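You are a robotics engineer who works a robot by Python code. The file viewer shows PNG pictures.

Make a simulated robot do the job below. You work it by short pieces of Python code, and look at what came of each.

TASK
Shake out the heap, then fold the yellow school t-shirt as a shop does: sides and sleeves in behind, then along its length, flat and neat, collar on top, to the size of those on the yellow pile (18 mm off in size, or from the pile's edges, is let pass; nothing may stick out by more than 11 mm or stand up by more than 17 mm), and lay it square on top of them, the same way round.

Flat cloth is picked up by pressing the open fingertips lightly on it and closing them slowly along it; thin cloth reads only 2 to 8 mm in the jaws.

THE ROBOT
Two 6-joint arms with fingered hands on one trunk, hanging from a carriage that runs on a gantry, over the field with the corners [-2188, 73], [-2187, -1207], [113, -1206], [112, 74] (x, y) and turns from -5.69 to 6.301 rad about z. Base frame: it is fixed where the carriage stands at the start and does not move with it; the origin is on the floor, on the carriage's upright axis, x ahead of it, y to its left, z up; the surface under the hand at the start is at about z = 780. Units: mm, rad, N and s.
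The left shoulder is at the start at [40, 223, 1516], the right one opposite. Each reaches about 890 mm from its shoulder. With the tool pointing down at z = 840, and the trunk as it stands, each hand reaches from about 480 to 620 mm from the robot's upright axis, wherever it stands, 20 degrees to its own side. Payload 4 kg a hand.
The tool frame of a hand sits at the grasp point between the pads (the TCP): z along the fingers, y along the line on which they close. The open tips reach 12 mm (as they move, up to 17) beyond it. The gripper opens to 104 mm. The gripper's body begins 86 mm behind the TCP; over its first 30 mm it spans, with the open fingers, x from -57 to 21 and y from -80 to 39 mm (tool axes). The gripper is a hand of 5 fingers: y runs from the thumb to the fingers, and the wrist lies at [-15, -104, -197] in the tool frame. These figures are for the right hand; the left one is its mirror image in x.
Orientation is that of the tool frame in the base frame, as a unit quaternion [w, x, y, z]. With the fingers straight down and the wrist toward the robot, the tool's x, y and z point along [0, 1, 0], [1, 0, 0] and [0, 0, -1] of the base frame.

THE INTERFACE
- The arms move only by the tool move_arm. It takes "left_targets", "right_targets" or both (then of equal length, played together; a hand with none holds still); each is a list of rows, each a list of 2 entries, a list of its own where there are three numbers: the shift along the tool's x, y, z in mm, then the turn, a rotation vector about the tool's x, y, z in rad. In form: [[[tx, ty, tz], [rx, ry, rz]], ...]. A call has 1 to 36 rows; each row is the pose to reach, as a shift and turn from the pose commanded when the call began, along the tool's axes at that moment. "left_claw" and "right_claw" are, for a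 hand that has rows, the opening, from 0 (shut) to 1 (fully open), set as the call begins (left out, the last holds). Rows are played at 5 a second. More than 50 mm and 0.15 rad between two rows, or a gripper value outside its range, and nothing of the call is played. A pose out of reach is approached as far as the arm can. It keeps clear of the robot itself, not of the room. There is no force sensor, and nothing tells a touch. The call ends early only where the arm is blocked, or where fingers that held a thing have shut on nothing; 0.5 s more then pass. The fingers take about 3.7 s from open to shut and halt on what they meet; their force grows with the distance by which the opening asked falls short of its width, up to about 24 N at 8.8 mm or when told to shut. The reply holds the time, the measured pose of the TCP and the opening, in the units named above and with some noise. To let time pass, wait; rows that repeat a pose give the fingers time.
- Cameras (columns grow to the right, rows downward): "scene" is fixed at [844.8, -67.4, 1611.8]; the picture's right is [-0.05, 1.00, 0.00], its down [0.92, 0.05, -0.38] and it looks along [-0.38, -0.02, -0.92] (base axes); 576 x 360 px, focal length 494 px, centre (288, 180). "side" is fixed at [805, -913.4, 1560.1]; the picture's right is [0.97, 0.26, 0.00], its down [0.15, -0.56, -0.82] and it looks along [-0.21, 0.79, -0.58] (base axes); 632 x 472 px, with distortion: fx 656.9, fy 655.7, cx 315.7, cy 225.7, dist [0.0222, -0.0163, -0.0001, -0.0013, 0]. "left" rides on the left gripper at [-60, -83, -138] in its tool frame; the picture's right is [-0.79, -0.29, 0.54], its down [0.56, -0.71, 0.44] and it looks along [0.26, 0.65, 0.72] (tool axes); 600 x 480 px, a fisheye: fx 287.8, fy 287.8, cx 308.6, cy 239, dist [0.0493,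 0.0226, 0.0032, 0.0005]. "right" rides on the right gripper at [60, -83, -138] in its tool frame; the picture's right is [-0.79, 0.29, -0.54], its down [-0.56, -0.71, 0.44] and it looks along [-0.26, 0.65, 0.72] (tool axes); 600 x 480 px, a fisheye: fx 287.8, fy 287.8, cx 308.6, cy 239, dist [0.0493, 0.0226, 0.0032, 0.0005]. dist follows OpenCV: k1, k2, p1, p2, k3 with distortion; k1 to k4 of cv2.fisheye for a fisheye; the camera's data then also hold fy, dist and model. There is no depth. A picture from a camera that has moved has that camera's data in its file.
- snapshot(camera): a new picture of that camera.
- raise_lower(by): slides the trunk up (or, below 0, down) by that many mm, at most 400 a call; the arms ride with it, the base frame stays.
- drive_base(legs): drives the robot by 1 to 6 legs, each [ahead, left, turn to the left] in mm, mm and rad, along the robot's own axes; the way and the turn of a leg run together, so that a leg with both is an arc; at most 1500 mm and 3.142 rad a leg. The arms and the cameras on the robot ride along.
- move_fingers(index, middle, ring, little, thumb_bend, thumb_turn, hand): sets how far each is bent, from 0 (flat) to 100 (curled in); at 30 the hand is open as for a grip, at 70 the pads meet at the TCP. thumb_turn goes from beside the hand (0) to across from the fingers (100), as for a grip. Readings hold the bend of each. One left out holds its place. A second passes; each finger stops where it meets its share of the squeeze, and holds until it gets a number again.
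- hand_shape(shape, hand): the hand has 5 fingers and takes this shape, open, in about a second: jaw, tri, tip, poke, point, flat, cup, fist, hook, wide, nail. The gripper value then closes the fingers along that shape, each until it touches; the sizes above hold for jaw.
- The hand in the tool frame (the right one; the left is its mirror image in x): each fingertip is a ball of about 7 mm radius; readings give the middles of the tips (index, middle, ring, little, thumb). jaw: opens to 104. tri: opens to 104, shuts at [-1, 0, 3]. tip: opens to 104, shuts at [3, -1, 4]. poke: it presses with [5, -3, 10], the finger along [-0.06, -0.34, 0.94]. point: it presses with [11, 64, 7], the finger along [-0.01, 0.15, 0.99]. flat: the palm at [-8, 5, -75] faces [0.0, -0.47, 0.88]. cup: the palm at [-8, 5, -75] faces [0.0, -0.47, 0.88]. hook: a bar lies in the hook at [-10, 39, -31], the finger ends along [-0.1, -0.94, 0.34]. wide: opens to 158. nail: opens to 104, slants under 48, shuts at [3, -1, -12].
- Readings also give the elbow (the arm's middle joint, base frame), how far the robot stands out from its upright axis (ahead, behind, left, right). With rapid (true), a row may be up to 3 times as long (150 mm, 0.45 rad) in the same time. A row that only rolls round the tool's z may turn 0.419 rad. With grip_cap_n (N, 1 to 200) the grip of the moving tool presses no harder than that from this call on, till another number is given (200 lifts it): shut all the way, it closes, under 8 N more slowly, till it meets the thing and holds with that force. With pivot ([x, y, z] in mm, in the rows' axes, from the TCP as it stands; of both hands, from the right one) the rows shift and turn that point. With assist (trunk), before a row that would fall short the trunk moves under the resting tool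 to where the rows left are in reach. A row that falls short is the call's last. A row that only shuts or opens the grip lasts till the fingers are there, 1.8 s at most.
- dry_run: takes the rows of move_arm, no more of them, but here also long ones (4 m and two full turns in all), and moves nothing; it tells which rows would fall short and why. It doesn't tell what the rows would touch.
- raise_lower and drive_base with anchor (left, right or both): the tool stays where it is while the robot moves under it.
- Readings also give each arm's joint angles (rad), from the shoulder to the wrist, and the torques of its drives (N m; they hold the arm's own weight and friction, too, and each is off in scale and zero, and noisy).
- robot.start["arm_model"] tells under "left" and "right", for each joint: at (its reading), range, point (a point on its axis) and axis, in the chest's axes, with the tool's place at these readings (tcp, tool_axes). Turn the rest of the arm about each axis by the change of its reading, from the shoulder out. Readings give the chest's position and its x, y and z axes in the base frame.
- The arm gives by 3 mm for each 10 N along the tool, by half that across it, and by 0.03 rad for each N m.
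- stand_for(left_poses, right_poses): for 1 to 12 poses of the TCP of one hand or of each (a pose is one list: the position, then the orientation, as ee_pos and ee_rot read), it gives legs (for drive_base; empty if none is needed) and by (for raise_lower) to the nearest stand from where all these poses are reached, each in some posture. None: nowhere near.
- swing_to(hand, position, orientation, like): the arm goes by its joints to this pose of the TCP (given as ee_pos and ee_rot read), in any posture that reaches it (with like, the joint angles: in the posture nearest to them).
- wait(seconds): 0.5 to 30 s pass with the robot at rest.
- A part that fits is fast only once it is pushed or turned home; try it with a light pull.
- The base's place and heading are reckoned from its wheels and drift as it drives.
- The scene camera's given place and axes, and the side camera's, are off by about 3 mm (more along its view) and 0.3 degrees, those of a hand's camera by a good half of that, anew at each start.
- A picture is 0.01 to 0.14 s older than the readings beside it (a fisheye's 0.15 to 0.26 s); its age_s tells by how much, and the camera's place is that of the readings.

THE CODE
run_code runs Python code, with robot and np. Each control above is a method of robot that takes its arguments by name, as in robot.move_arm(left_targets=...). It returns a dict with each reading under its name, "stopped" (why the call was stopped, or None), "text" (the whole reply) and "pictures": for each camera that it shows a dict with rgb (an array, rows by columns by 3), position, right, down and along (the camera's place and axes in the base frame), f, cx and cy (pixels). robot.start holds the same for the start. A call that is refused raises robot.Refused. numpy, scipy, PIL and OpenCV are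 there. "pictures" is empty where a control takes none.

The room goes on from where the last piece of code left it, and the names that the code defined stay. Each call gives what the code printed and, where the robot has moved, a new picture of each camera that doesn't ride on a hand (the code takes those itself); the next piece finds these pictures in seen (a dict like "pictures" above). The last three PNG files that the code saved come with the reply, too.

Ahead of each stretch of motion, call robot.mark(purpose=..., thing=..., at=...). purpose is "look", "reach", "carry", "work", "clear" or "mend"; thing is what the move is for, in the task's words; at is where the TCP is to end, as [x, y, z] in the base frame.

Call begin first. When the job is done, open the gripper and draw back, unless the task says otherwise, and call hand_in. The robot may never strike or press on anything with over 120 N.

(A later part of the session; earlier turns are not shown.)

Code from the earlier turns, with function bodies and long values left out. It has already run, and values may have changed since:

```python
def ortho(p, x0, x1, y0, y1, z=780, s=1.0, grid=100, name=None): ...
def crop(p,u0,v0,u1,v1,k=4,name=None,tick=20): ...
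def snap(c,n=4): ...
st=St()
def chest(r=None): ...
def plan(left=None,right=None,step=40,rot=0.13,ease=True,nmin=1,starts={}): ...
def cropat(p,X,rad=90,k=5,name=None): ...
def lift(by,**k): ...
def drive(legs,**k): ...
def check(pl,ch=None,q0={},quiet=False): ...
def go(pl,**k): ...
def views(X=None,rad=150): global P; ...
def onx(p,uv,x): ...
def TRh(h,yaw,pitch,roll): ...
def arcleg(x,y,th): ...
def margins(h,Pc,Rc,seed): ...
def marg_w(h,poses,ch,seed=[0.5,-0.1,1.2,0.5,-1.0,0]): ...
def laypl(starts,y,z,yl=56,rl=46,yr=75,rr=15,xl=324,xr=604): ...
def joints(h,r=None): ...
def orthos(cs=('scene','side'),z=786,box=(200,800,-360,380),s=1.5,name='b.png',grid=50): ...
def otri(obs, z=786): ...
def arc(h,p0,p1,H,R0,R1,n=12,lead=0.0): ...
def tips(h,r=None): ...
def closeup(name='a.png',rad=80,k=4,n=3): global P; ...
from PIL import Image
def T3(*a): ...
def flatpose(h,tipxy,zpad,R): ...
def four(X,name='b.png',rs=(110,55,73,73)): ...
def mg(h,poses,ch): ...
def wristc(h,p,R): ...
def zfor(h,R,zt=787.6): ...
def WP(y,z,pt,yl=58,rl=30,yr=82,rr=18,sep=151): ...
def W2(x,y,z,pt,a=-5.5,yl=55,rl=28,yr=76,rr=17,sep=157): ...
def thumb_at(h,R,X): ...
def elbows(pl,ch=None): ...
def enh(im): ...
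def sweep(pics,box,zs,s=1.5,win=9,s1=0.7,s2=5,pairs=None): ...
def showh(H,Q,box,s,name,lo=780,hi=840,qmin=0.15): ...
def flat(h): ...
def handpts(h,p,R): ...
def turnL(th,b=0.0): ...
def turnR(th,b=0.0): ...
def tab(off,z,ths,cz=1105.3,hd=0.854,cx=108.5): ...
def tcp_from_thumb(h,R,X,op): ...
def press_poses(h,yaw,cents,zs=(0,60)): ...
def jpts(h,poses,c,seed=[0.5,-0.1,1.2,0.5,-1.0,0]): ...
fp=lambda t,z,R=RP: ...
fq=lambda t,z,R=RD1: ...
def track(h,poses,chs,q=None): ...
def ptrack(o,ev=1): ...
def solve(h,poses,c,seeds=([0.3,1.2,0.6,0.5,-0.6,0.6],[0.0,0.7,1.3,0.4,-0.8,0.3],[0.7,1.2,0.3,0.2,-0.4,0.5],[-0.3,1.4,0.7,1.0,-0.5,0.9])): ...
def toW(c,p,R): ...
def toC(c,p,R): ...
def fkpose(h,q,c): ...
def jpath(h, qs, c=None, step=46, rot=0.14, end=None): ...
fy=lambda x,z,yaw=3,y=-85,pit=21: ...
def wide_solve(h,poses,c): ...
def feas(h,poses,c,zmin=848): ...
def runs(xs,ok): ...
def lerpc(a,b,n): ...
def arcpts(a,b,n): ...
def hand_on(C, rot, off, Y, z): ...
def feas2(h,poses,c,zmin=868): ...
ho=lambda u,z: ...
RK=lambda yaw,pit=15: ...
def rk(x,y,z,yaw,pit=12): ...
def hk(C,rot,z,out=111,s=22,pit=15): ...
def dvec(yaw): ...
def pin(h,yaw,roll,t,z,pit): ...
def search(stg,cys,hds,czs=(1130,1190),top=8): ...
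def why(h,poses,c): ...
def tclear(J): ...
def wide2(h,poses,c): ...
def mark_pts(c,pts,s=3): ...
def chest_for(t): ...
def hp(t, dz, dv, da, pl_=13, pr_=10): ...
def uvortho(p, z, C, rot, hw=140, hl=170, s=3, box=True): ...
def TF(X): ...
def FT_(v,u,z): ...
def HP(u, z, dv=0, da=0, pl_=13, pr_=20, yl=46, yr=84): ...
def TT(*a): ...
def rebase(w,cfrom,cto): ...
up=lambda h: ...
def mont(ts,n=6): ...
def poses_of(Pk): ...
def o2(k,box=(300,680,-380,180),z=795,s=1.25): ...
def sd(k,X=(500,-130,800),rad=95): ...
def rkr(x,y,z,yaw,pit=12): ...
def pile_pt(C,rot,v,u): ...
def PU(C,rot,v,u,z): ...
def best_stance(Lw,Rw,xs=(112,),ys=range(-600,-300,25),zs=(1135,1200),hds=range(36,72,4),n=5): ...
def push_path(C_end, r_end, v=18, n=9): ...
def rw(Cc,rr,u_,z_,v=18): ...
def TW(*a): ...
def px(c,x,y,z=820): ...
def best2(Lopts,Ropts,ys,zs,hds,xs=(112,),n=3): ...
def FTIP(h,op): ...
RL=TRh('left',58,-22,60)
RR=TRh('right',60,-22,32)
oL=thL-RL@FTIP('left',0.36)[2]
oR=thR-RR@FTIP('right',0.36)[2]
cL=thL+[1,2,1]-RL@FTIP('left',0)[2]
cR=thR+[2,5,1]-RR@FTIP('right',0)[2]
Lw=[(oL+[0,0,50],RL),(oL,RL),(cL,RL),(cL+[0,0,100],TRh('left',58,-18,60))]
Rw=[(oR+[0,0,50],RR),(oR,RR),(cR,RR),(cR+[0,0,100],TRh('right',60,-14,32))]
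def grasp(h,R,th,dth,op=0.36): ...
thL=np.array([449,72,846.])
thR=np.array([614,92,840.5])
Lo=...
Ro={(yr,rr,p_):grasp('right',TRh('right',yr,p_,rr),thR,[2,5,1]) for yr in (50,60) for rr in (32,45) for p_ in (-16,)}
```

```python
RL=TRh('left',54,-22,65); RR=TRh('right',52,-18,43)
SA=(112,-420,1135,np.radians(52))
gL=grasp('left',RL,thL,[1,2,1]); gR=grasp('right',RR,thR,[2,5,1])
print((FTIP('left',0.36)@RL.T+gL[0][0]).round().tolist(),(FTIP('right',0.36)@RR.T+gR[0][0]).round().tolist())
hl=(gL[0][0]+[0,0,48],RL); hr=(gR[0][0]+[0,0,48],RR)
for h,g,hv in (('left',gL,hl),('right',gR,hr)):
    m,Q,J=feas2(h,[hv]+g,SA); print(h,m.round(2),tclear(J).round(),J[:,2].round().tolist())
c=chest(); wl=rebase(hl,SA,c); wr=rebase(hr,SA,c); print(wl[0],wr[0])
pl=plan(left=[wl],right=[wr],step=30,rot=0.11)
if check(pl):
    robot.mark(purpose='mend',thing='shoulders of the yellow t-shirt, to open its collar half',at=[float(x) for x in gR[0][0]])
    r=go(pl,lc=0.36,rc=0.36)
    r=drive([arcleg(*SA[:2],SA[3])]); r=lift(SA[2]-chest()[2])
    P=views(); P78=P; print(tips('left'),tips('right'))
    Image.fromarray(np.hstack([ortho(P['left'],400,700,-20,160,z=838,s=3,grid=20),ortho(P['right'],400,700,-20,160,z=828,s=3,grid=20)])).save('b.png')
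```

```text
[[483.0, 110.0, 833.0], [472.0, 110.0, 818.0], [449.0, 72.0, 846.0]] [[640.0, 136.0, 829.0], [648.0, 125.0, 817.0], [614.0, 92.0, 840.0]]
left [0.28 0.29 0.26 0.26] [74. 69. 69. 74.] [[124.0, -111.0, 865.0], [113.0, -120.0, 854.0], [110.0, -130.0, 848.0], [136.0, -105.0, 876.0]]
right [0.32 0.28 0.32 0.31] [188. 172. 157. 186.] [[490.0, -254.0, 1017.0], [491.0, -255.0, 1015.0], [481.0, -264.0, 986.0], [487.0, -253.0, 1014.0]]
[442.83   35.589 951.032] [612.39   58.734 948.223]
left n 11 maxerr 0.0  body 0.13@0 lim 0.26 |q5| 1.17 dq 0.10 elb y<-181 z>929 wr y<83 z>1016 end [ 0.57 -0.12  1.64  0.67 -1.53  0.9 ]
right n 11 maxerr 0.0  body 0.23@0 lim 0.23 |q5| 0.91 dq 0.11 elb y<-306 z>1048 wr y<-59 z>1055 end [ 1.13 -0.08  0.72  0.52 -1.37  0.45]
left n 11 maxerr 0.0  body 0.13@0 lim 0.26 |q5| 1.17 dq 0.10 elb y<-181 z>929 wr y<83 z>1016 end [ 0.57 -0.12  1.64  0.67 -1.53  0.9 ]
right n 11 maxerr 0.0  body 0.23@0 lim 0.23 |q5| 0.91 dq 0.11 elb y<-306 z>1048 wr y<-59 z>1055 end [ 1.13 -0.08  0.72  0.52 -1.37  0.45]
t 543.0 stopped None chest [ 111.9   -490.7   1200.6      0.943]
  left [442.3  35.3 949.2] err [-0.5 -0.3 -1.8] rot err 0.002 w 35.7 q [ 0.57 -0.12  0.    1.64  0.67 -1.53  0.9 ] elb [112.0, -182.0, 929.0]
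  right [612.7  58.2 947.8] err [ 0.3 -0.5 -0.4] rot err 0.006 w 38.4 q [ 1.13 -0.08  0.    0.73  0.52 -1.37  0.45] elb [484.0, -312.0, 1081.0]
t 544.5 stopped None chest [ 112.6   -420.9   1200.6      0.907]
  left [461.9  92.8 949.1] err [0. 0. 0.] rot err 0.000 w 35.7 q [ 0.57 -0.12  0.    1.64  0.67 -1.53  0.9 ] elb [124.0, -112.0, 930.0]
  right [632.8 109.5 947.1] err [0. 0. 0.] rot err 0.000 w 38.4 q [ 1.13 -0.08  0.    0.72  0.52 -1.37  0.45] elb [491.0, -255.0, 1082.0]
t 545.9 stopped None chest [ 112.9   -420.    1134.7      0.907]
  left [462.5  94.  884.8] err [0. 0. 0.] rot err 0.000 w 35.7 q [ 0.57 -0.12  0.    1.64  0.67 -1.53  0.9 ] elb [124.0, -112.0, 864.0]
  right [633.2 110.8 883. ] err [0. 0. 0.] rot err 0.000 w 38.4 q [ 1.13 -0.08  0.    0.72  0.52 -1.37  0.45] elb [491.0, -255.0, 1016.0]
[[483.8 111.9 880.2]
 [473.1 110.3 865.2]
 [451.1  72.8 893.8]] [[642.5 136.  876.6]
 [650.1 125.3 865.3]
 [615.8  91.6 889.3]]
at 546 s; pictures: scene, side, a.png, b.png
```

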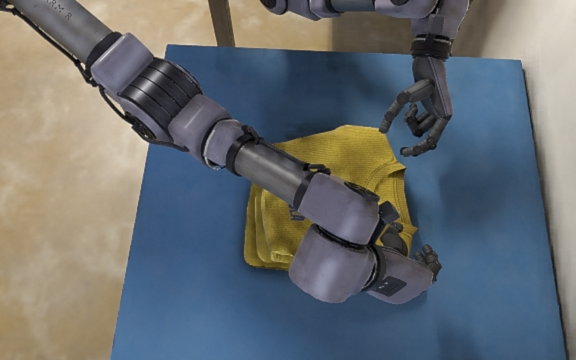

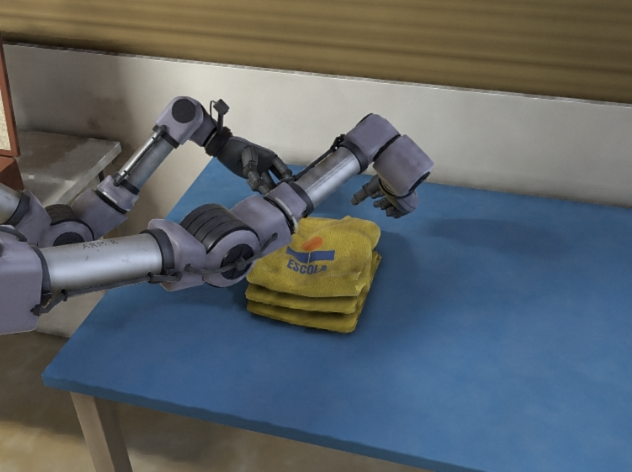

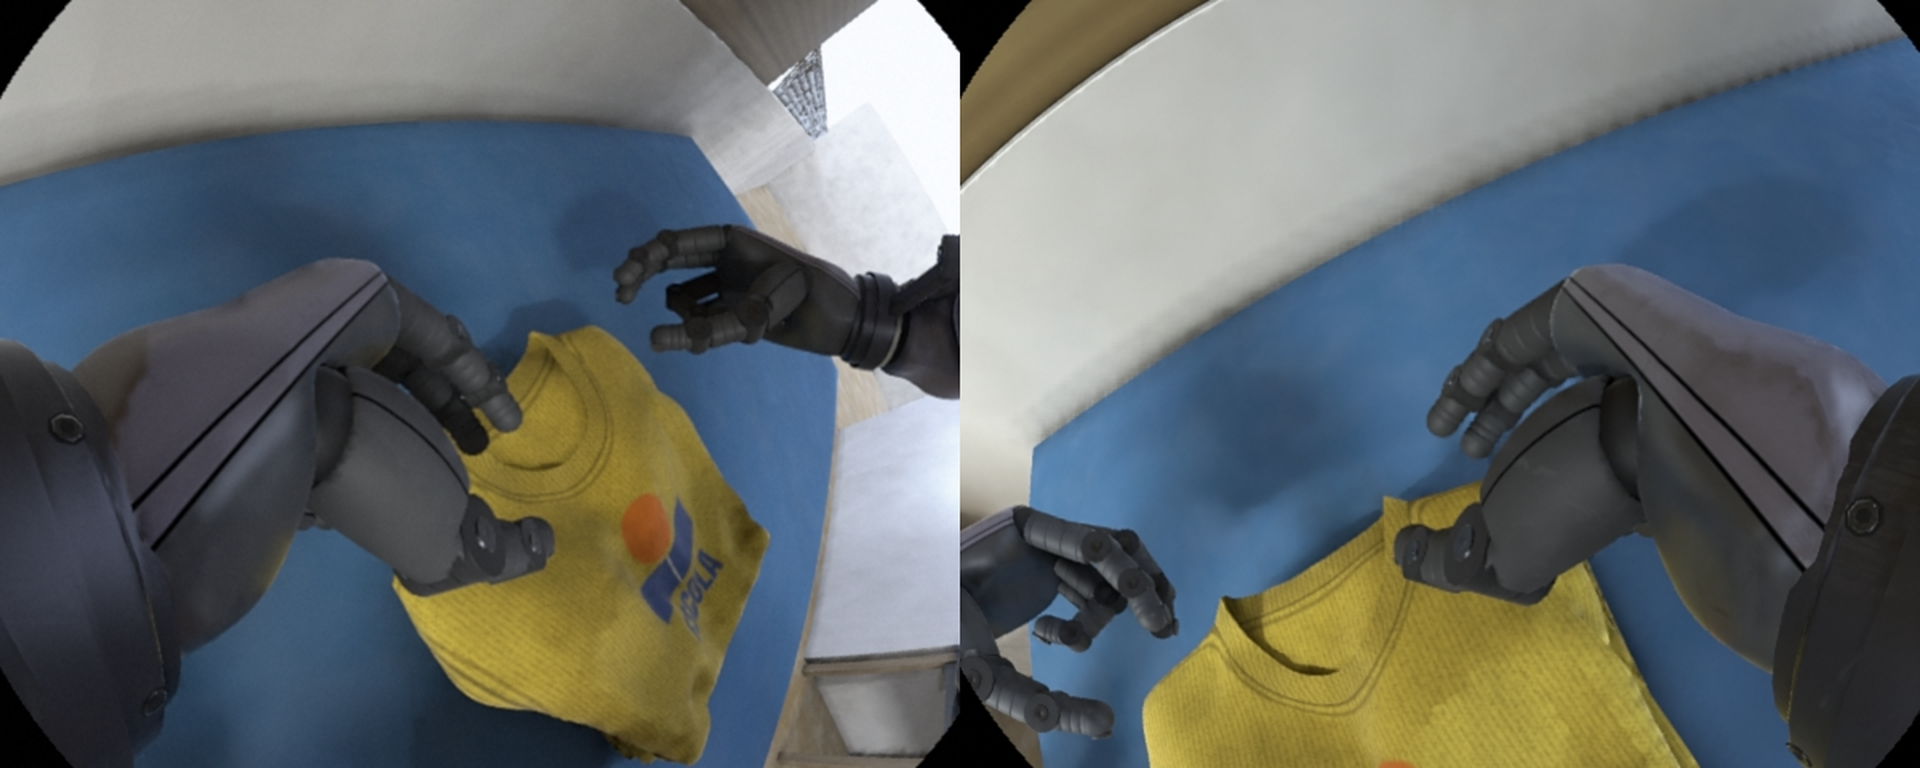

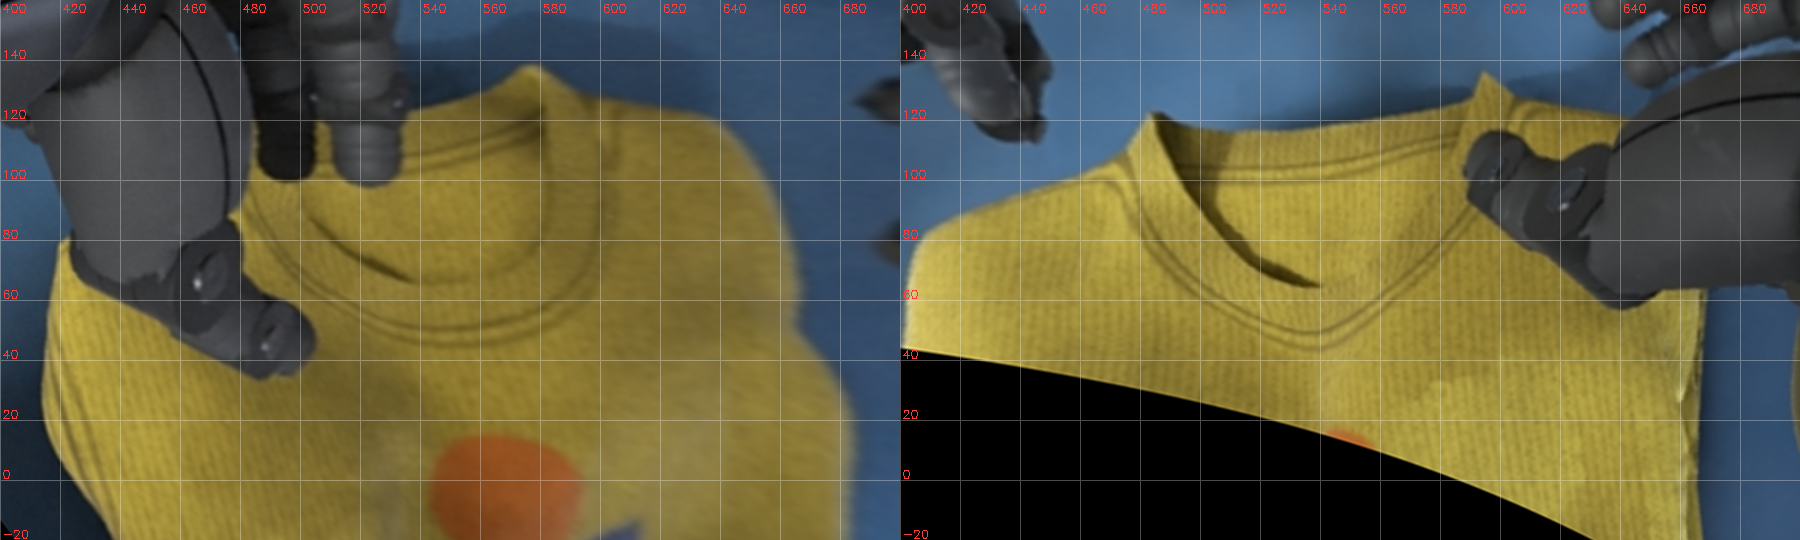

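```python
gL=grasp('left',RL,np.array([442,73,846.]),[3,1,1]); gR=grasp('right',RR,np.array([615,98,840.]),[3,0,1])
r=go(plan(left=[(gL[0][0]+[0,0,25],RL),gL[0]],right=[(gR[0][0]+[0,0,25],RR),gR[0]],step=13))
print(tips('left'),tips('right'))
r=go(plan(left=[gL[1]],right=[gR[1]],nmin=7,ease=False),lc=0,rc=0,grip_cap_n=14)
print(tips('left'),tips('right'))
P=views(); P79=P
cropat(P['right'],st.r['left_ee_pos'],rad=70,k=6,name='b.png'); cropat(P['left'],st.r['right_ee_pos'],rad=70,k=6,name='c.png')
```

```text
left n 5 maxerr 0.0  body 0.16@0 lim 0.29 |q5| 1.45 dq 0.02 elb y<-112 z>851 wr y<146 z>941 end [ 0.51 -0.1   1.59  0.7  -1.45  0.82]
right n 5 maxerr 0.0  body 0.32@1 lim 0.32 |q5| 1.19 dq 0.08 elb y<-250 z>1019 wr y<-18 z>994 end [ 1.19 -0.08  0.46  0.56 -1.19  0.34]
t 547.2 stopped None chest [ 112.6   -420.4   1134.7      0.907]
  left [454.1  94.3 836.5] err [-0.1 -0.5 -0.9] rot err 0.002 w 35.7 q [ 0.51 -0.1   0.    1.58  0.7  -1.44  0.82] elb [106.9, -119.0, 851.0]
  right [631.4 115.9 832.4] err [-1.1 -1.  -1.7] rot err 0.004 w 38.4 q [ 1.17 -0.08  0.    0.49  0.56 -1.2   0.34] elb [493.0, -251.0, 1029.0]
[[475.4 112.3 831.9]
 [464.7 110.6 816.9]
 [442.8  73.1 845.5]] [[640.6 141.1 826. ]
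 [648.3 130.4 814.6]
 [614.   96.7 838.7]]
left n 7 maxerr 0.0  body 0.14@6 lim 0.29 |q5| 1.45 dq 0.01 elb y<-121 z>845 wr y<145 z>942 end [ 0.48 -0.11  1.66  0.68 -1.48  0.85]
right n 7 maxerr 0.0  body 0.32@6 lim 0.32 |q5| 1.22 dq 0.06 elb y<-252 z>989 wr y<-20 z>995 end [ 1.05 -0.08  0.76  0.52 -1.33  0.43]
t 549.2 stopped None chest [ 112.6   -420.3   1134.7      0.907]
  left [447.1  81.2 844. ] err [ 0.1 -0.5 -1.4] rot err 0.002 w 0.0 q [ 0.48 -0.11  0.    1.66  0.68 -1.48  0.85] elb [105.0, -131.0, 845.0]
  right [624.2 102.5 840. ] err [-0.4 -0.3 -0.9] rot err 0.007 w 0.0 q [ 1.04 -0.08  0.    0.78  0.52 -1.33  0.42] elb [482.0, -264.0, 987.0]
[[454.   80.7 847.2]
 [445.9  78.3 832.7]
 [445.4  72.8 845.2]] [[620.5 110.3 839.1]
 [630.1 103.3 827.7]
 [616.4  96.  840.7]]
at 549 s; pictures: scene, side, a.png, b.png, c.png
```

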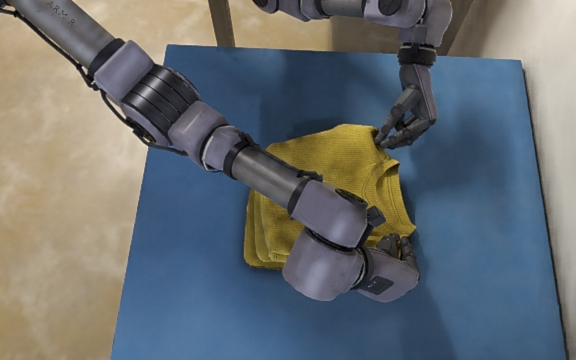

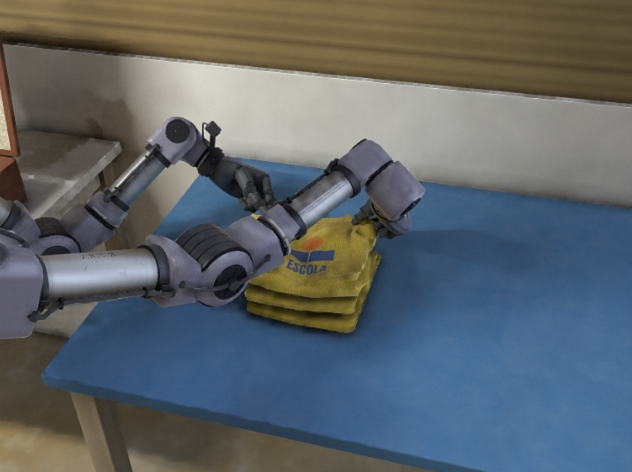

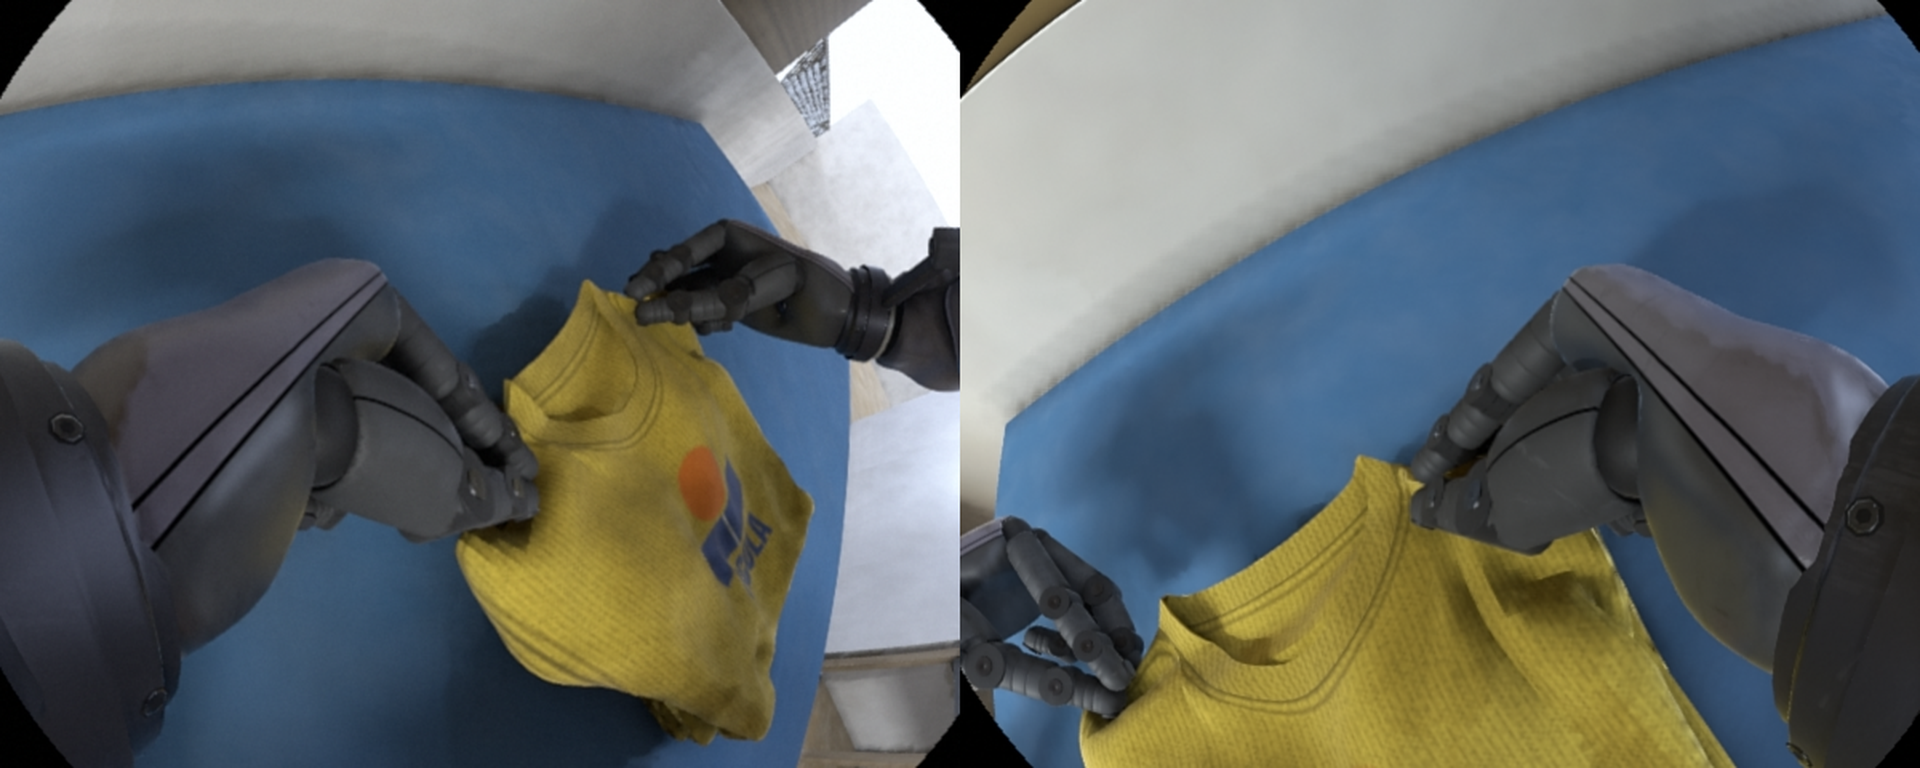

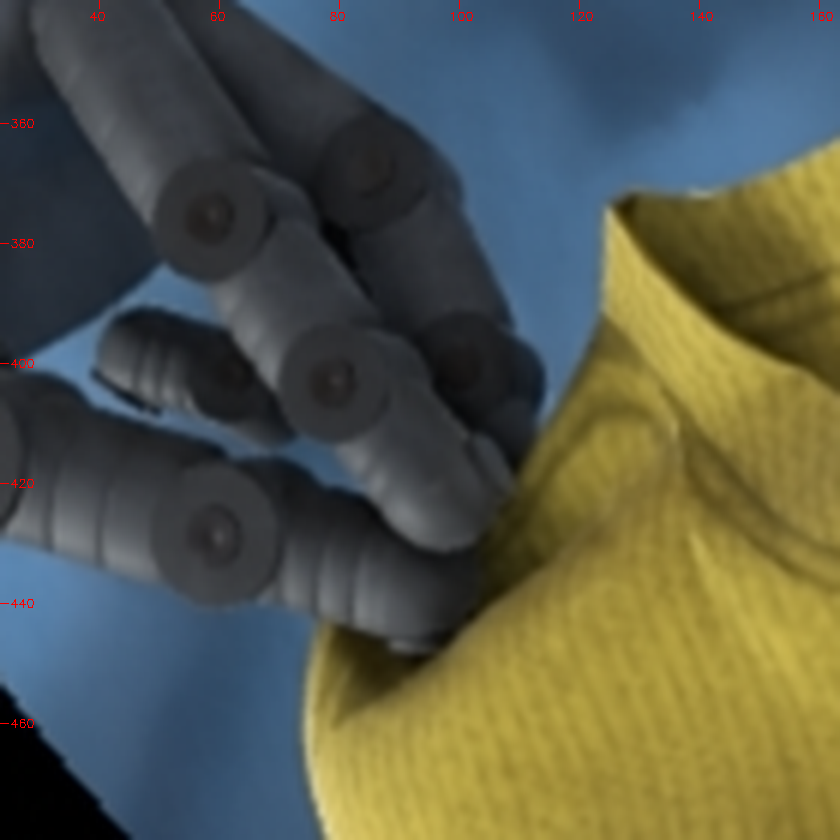

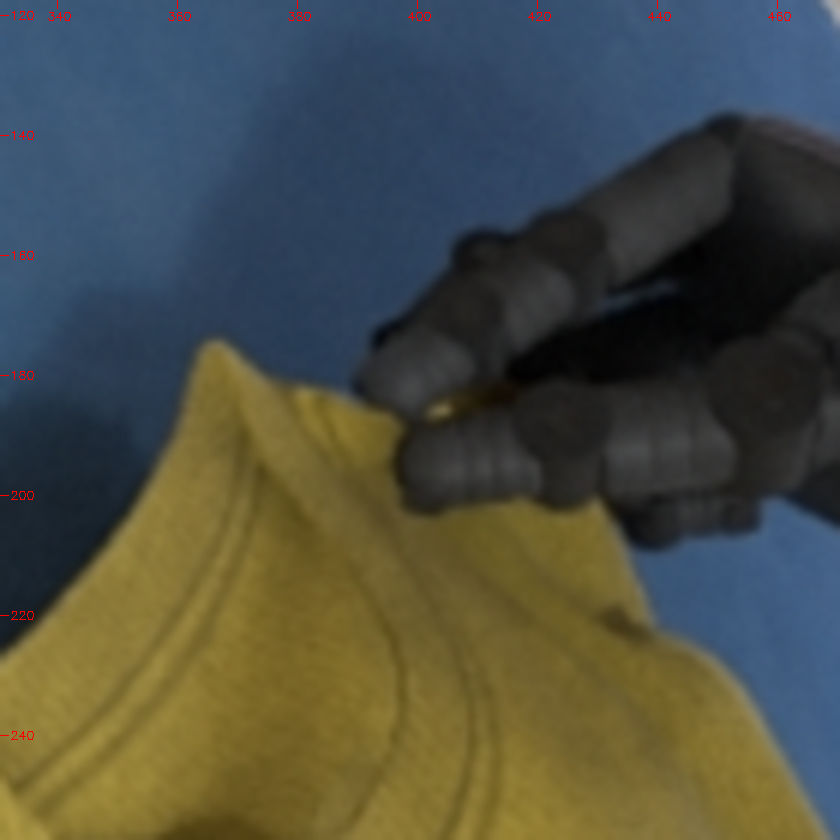

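```python
L0,R0=st.cmd['left'],st.cmd['right']
robot.mark(purpose='mend',thing='collar half of the yellow t-shirt, opened onto the table',at=[640.,-315.,815.])
pl=plan(left=[(L0[0]+[2,-3,35],RL),(L0[0]+[8,-12,95],RL)],right=[(R0[0]+[0,-5,37],RR),(R0[0]+[2,-22,99],RR)],step=14)
r=go(pl)
P=views(); P80=P
cropat(P['scene'],(550,50,900),rad=110,k=5,name='b.png')
```

```text
left n 9 maxerr 0.0  body 0.12@8 lim 0.23 |q5| 1.50 dq 0.02 elb y<-118 z>846 wr y<133 z>955 end [ 0.6  -0.17  1.79  0.62 -1.68  1.  ]
right n 9 maxerr 0.0  body 0.32@0 lim 0.32 |q5| 1.35 dq 0.04 elb y<-263 z>989 wr y<-33 z>1007 end [ 1.06 -0.06  1.05  0.52 -1.6   0.57]
t 551.8 stopped None chest [ 112.5   -420.3   1134.7      0.907]
  left [454.3  69.3 939.6] err [-0.7 -0.4 -0.8] rot err 0.002 w 0.0 q [ 0.59 -0.17  0.    1.8   0.62 -1.68  1.  ] elb [140.0, -119.0, 870.0]
  right [626.2  80.1 938.3] err [-0.4 -0.7 -1.6] rot err 0.003 w 0.0 q [ 1.06 -0.06  0.    1.06  0.52 -1.6   0.57] elb [489.0, -265.0, 992.0]
at 552 s; pictures: scene, side, a.png, b.png
```

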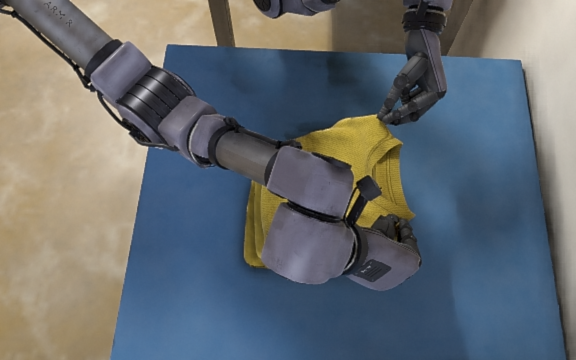

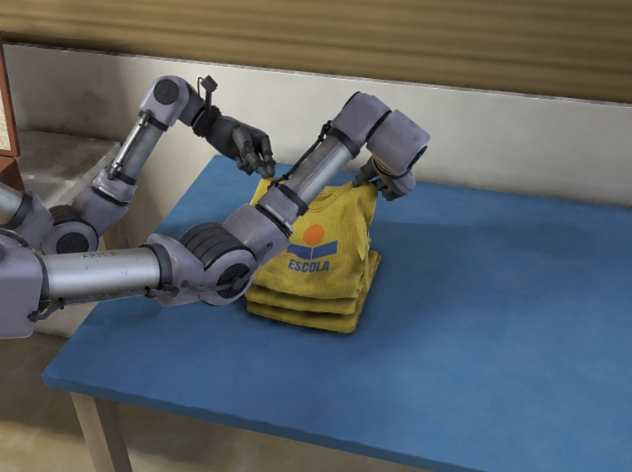

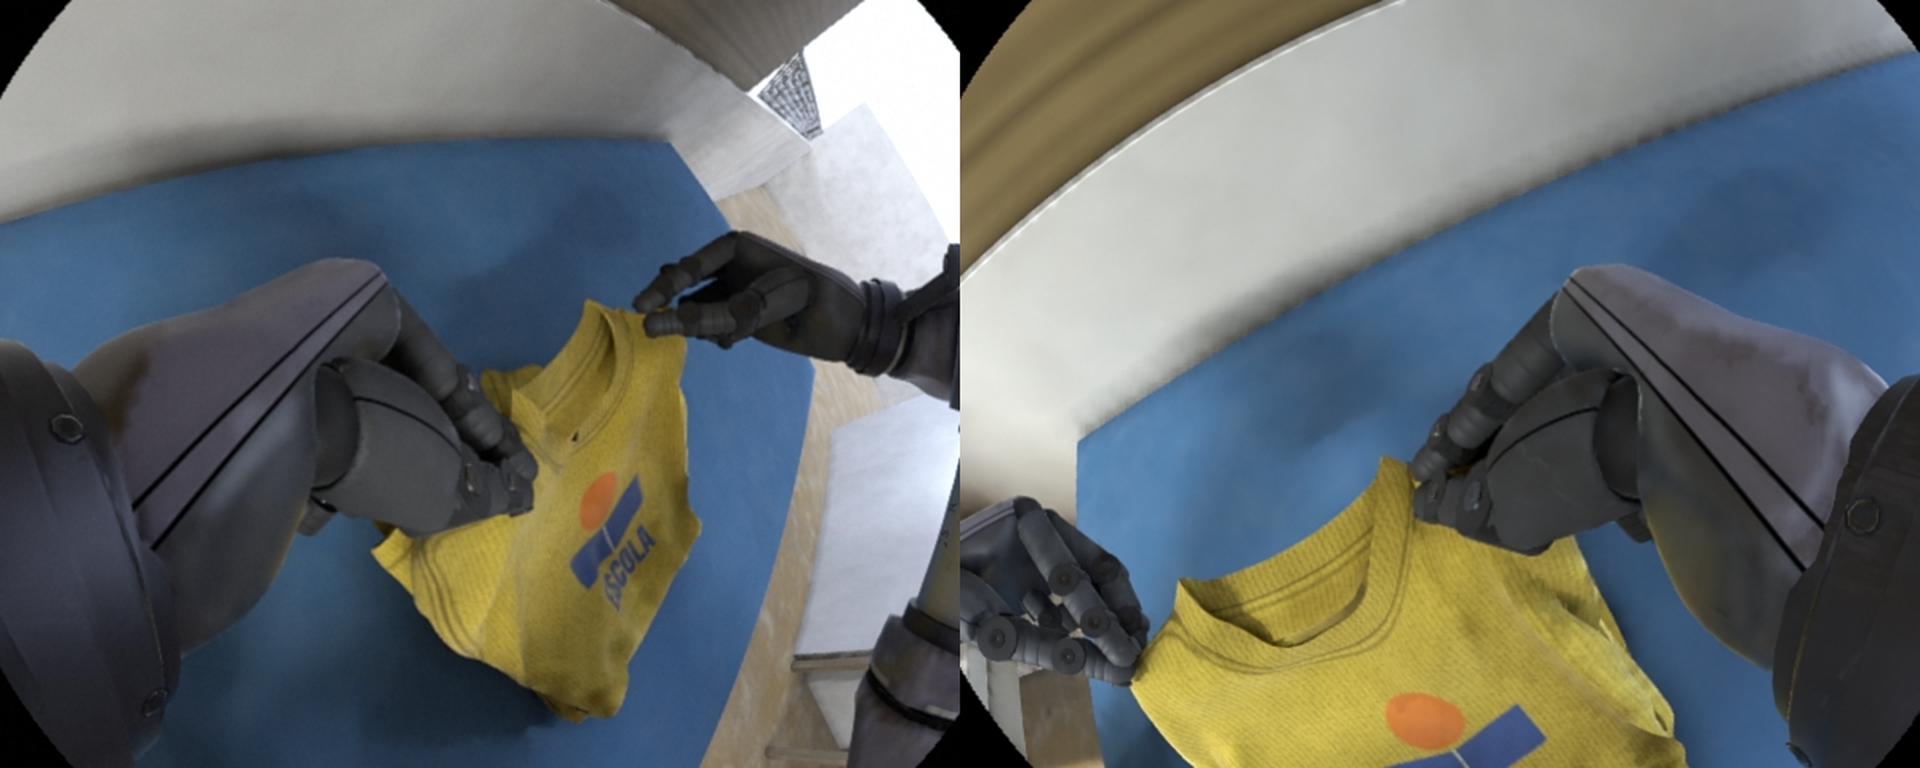

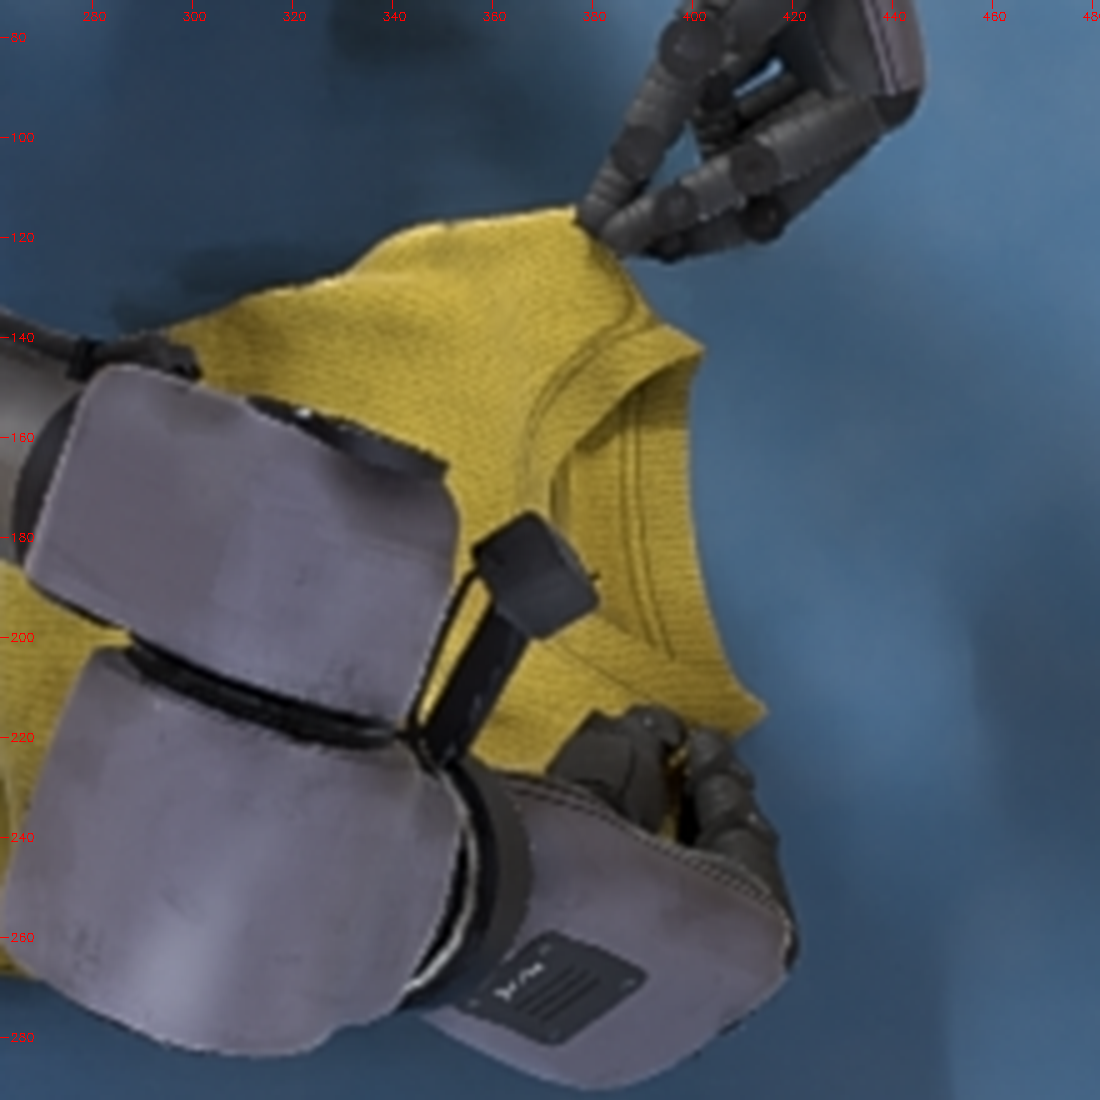

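```python
c=chest(); L0,R0=st.cmd['left'],st.cmd['right']
SB=(95,-722,c[2]+35,np.radians(48.0))
wl=rebase(L0,c,SB); wr=rebase(R0,c,SB); print(wl[0],wr[0])
for dy in (-25,-42):
  for ol in ((50,-22,65),(46,-14,62),(46,-22,60),(42,-10,55)):
    Lw=[(wl[0]+[0,dy*0.6,-70],TRh('left',*ol)),(wl[0]+[0,dy,-155],TRh('left',*ol))]
    m,Q,J=feas2('left',Lw,SB); print(dy,ol,m.round(2),tclear(J).round(),handpts('left',*Lw[1])[:,2].min().round())
for orr in ((48,-18,43),(55,-5,30),(60,0,20)):
    Rw=[(wr[0]+[0,-25,-70],TRh('right',*orr)),(wr[0]+[0,-42,-158],TRh('right',*orr))]
    m,Q,J=feas2('right',Rw,SB); print(orr,m.round(2),tclear(J).round(),handpts('right',*Rw[1])[:,2].min().round())
```

```text
[ 470.573 -256.793  975.444] [ 642.448 -257.562  974.908]
-25 (50, -22, 65) [0.15 0.07] [104.  75.] 794.0
-25 (46, -14, 62) [0.17 0.1 ] [104.  74.] 800.0
-25 (46, -22, 60) [0.21 0.13] [107.  81.] 800.0
-25 (42, -10, 55) [0.16 0.07] [108.  80.] 810.0
-42 (50, -22, 65) [ 0.04 -0.08] [106.  78.] 794.0
-42 (46, -14, 62) [ 0.07 -0.05] [105.  77.] 800.0
-42 (46, -22, 60) [ 0.13 -0.03] [109.  82.] 800.0
-42 (42, -10, 55) [ 0.06 -0.08] [110.  82.] 810.0
(48, -18, 43) [0.37 0.39] [251. 175.] 818.0
(55, -5, 30) [0.31 0.33] [256. 184.] 835.0
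(60, 0, 20) [0.26 0.29] [253. 190.] 843.0
at 552 s; pictures: none, as the robot has not moved
```

```python
r=lift(35)
r=drive([arcleg(95,-732,np.radians(48.0))])
P=views(); P81=P
orthos(z=820,box=(380,760,-360,160),s=2.0)
```

```text
t 553.0 stopped None chest [ 112.5   -420.5   1170.1      0.907]
  left [454.1  69.  974.1] err [0. 0. 0.] rot err 0.000 w 0.0 q [ 0.59 -0.17  0.    1.8   0.62 -1.68  1.  ] elb [140.0, -119.0, 905.0]
  right [625.9  80.1 973.2] err [0. 0. 0.] rot err 0.000 w 0.0 q [ 1.06 -0.07  0.    1.06  0.52 -1.6   0.56] elb [488.0, -265.0, 1027.0]
t 555.4 stopped None chest [  96.9   -732.4   1170.1      0.838]
  left [ 471.6 -267.7  973.9] err [0. 0. 0.] rot err 0.000 w 0.0 q [ 0.59 -0.17  0.    1.8   0.62 -1.67  1.  ] elb [145.0, -434.0, 905.0]
  right [ 643.6 -268.5  973.1] err [0. 0. 0.] rot err 0.000 w 0.0 q [ 1.06 -0.06  0.    1.06  0.52 -1.6   0.56] elb [483.0, -603.0, 1027.0]
at 556 s; pictures: scene, side, a.png, b.png
```

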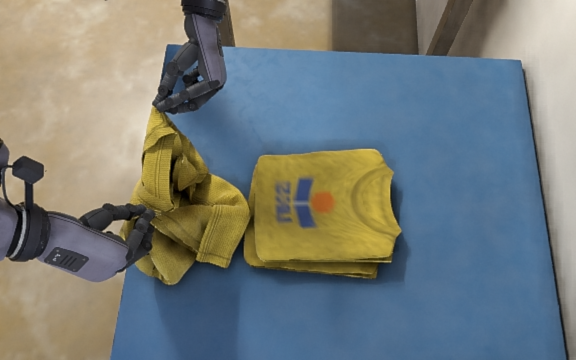

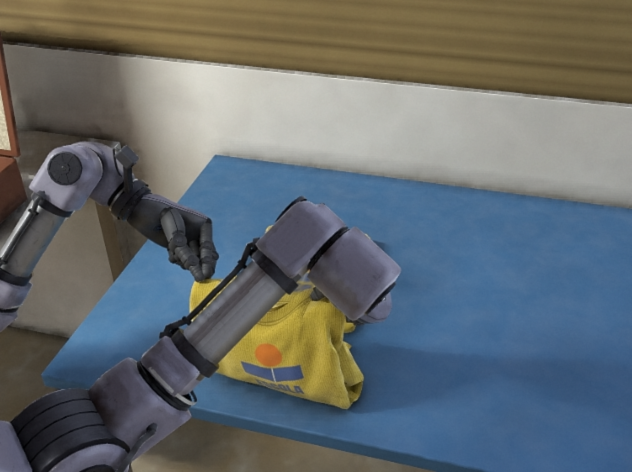

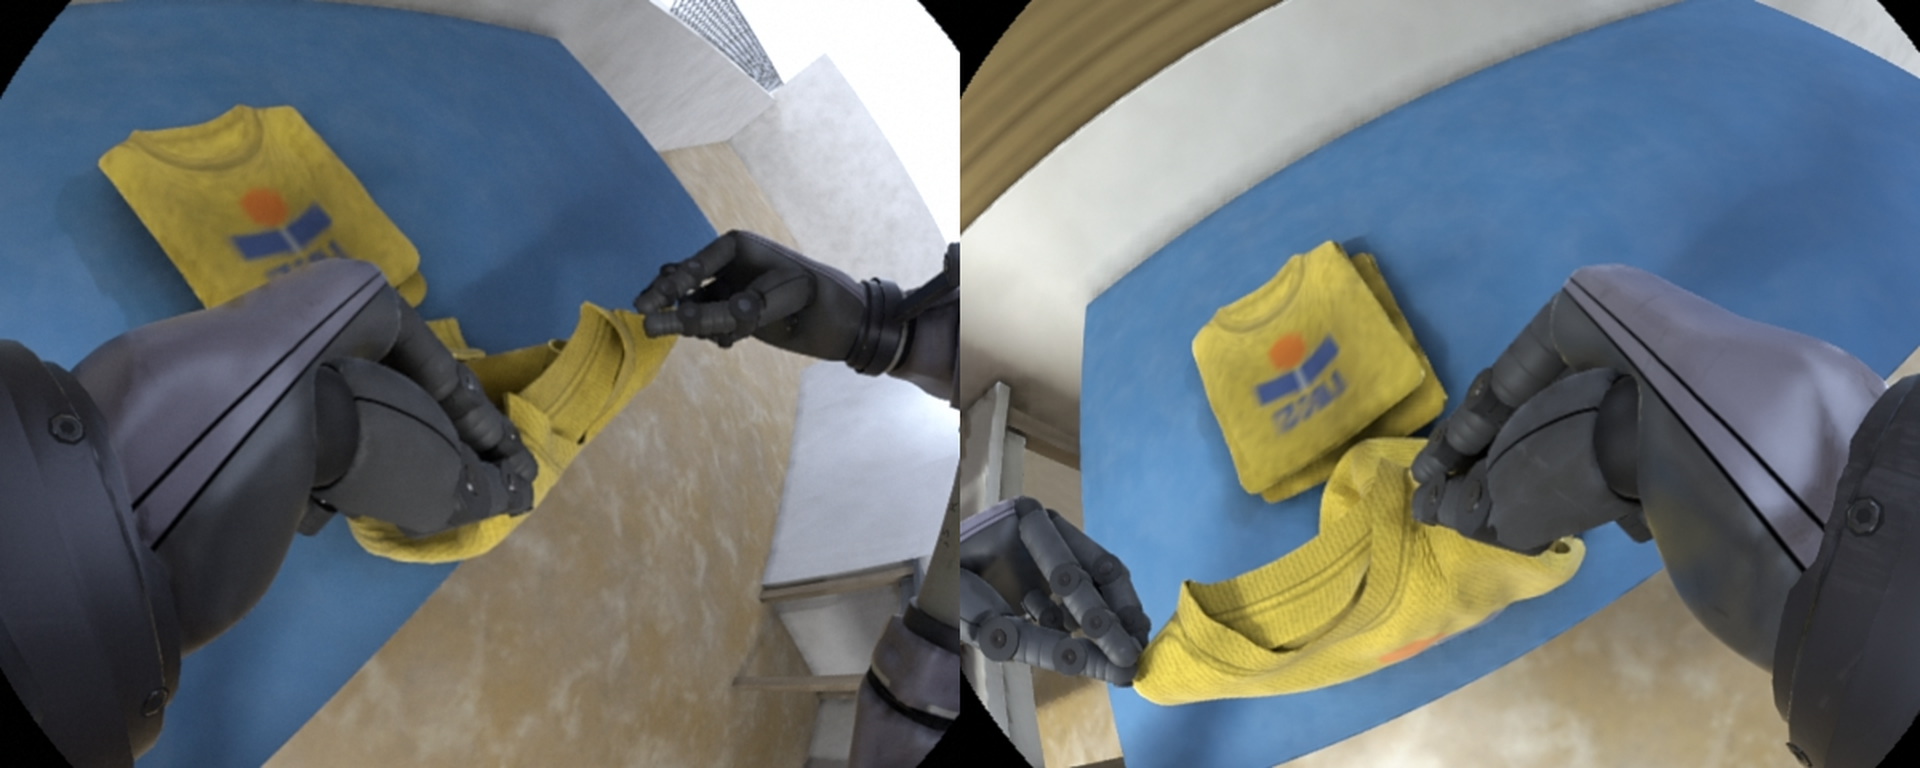

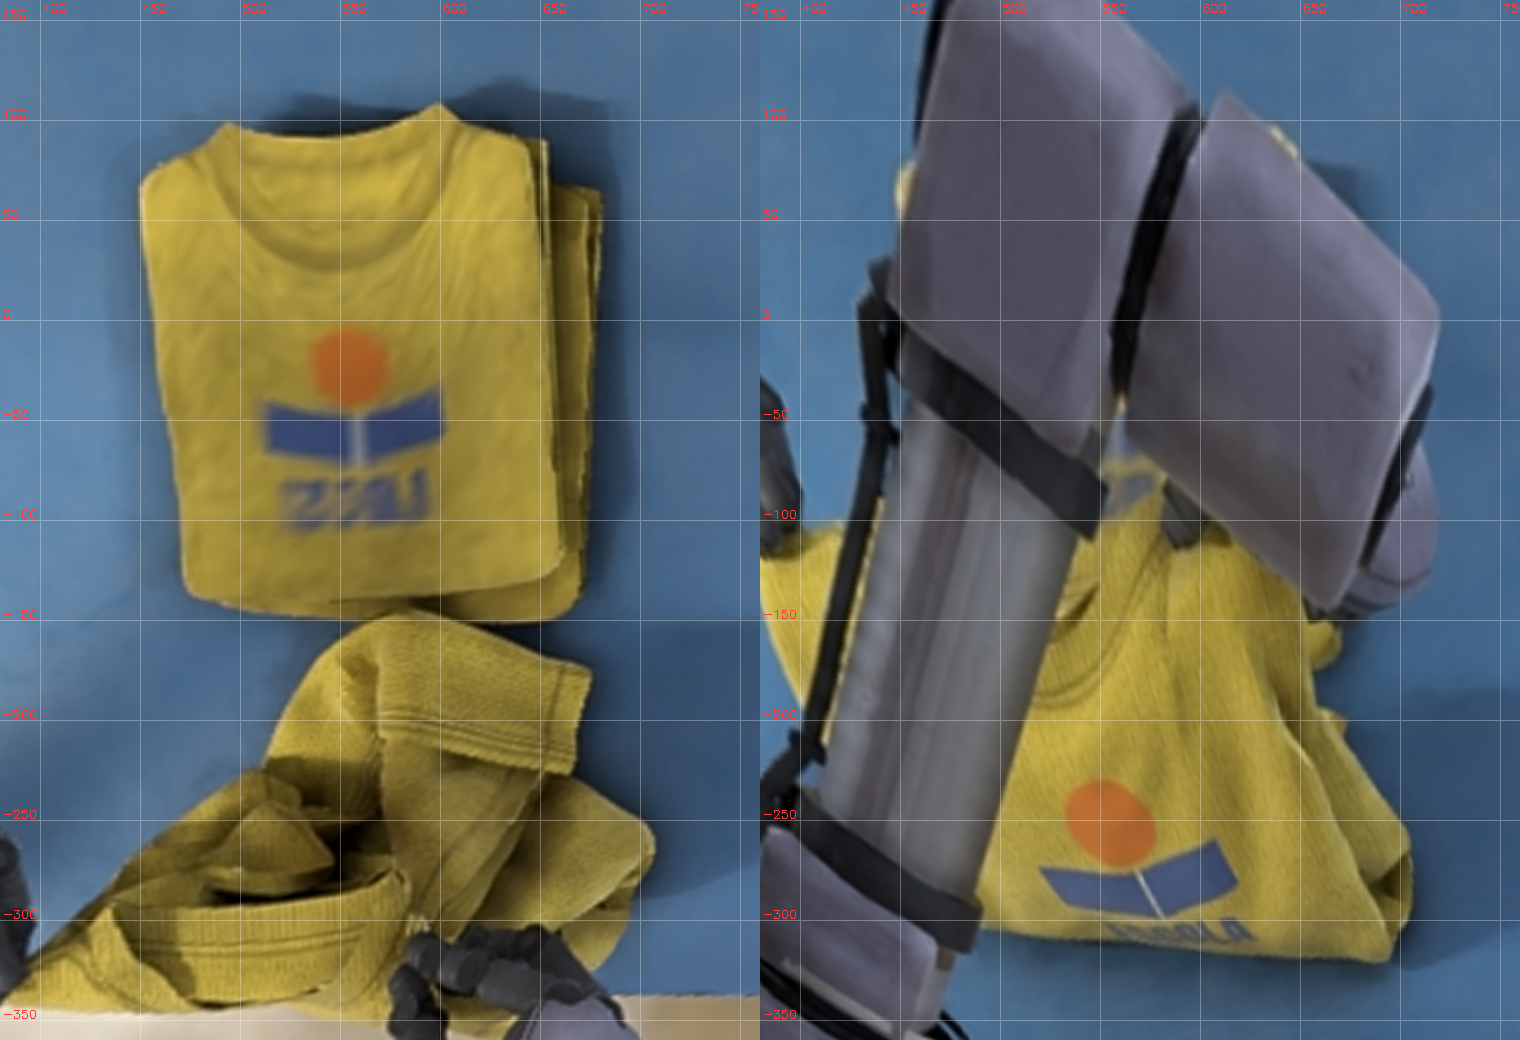

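```python
PP={c:snap(c,8) for c in ('side','left','scene','right')}
crop(PP['scene'],110,85,270,300,6,'b.png')
crop(PP['left'],260,160,460,300,7,'c.png')
crop(PP['right'],210,250,410,400,7,'d.png')
print(st.r['right_fingertips'],st.r['right_bend'],st.r['left_fingertips'],st.r['left_bend'])
```

```text
[[6.1, 2.9, 4.1], [-10.2, 4.3, 3.4], [-27.1, -4.6, -66.4], [-42.9, -7.1, -71.4], [-0.5, -7.7, 4.5]] [69.0, 71.0, 100.0, 100.0, 70.0, 100.0] [[-4.5, 0.9, 4.0], [9.9, 1.4, 5.5], [27.1, -4.2, -66.8], [43.1, -7.1, -71.0], [0.9, -6.6, 3.9]] [71.0, 71.0, 100.0, 100.0, 70.0, 100.0]
at 559 s; pictures: b.png, c.png, d.png
```

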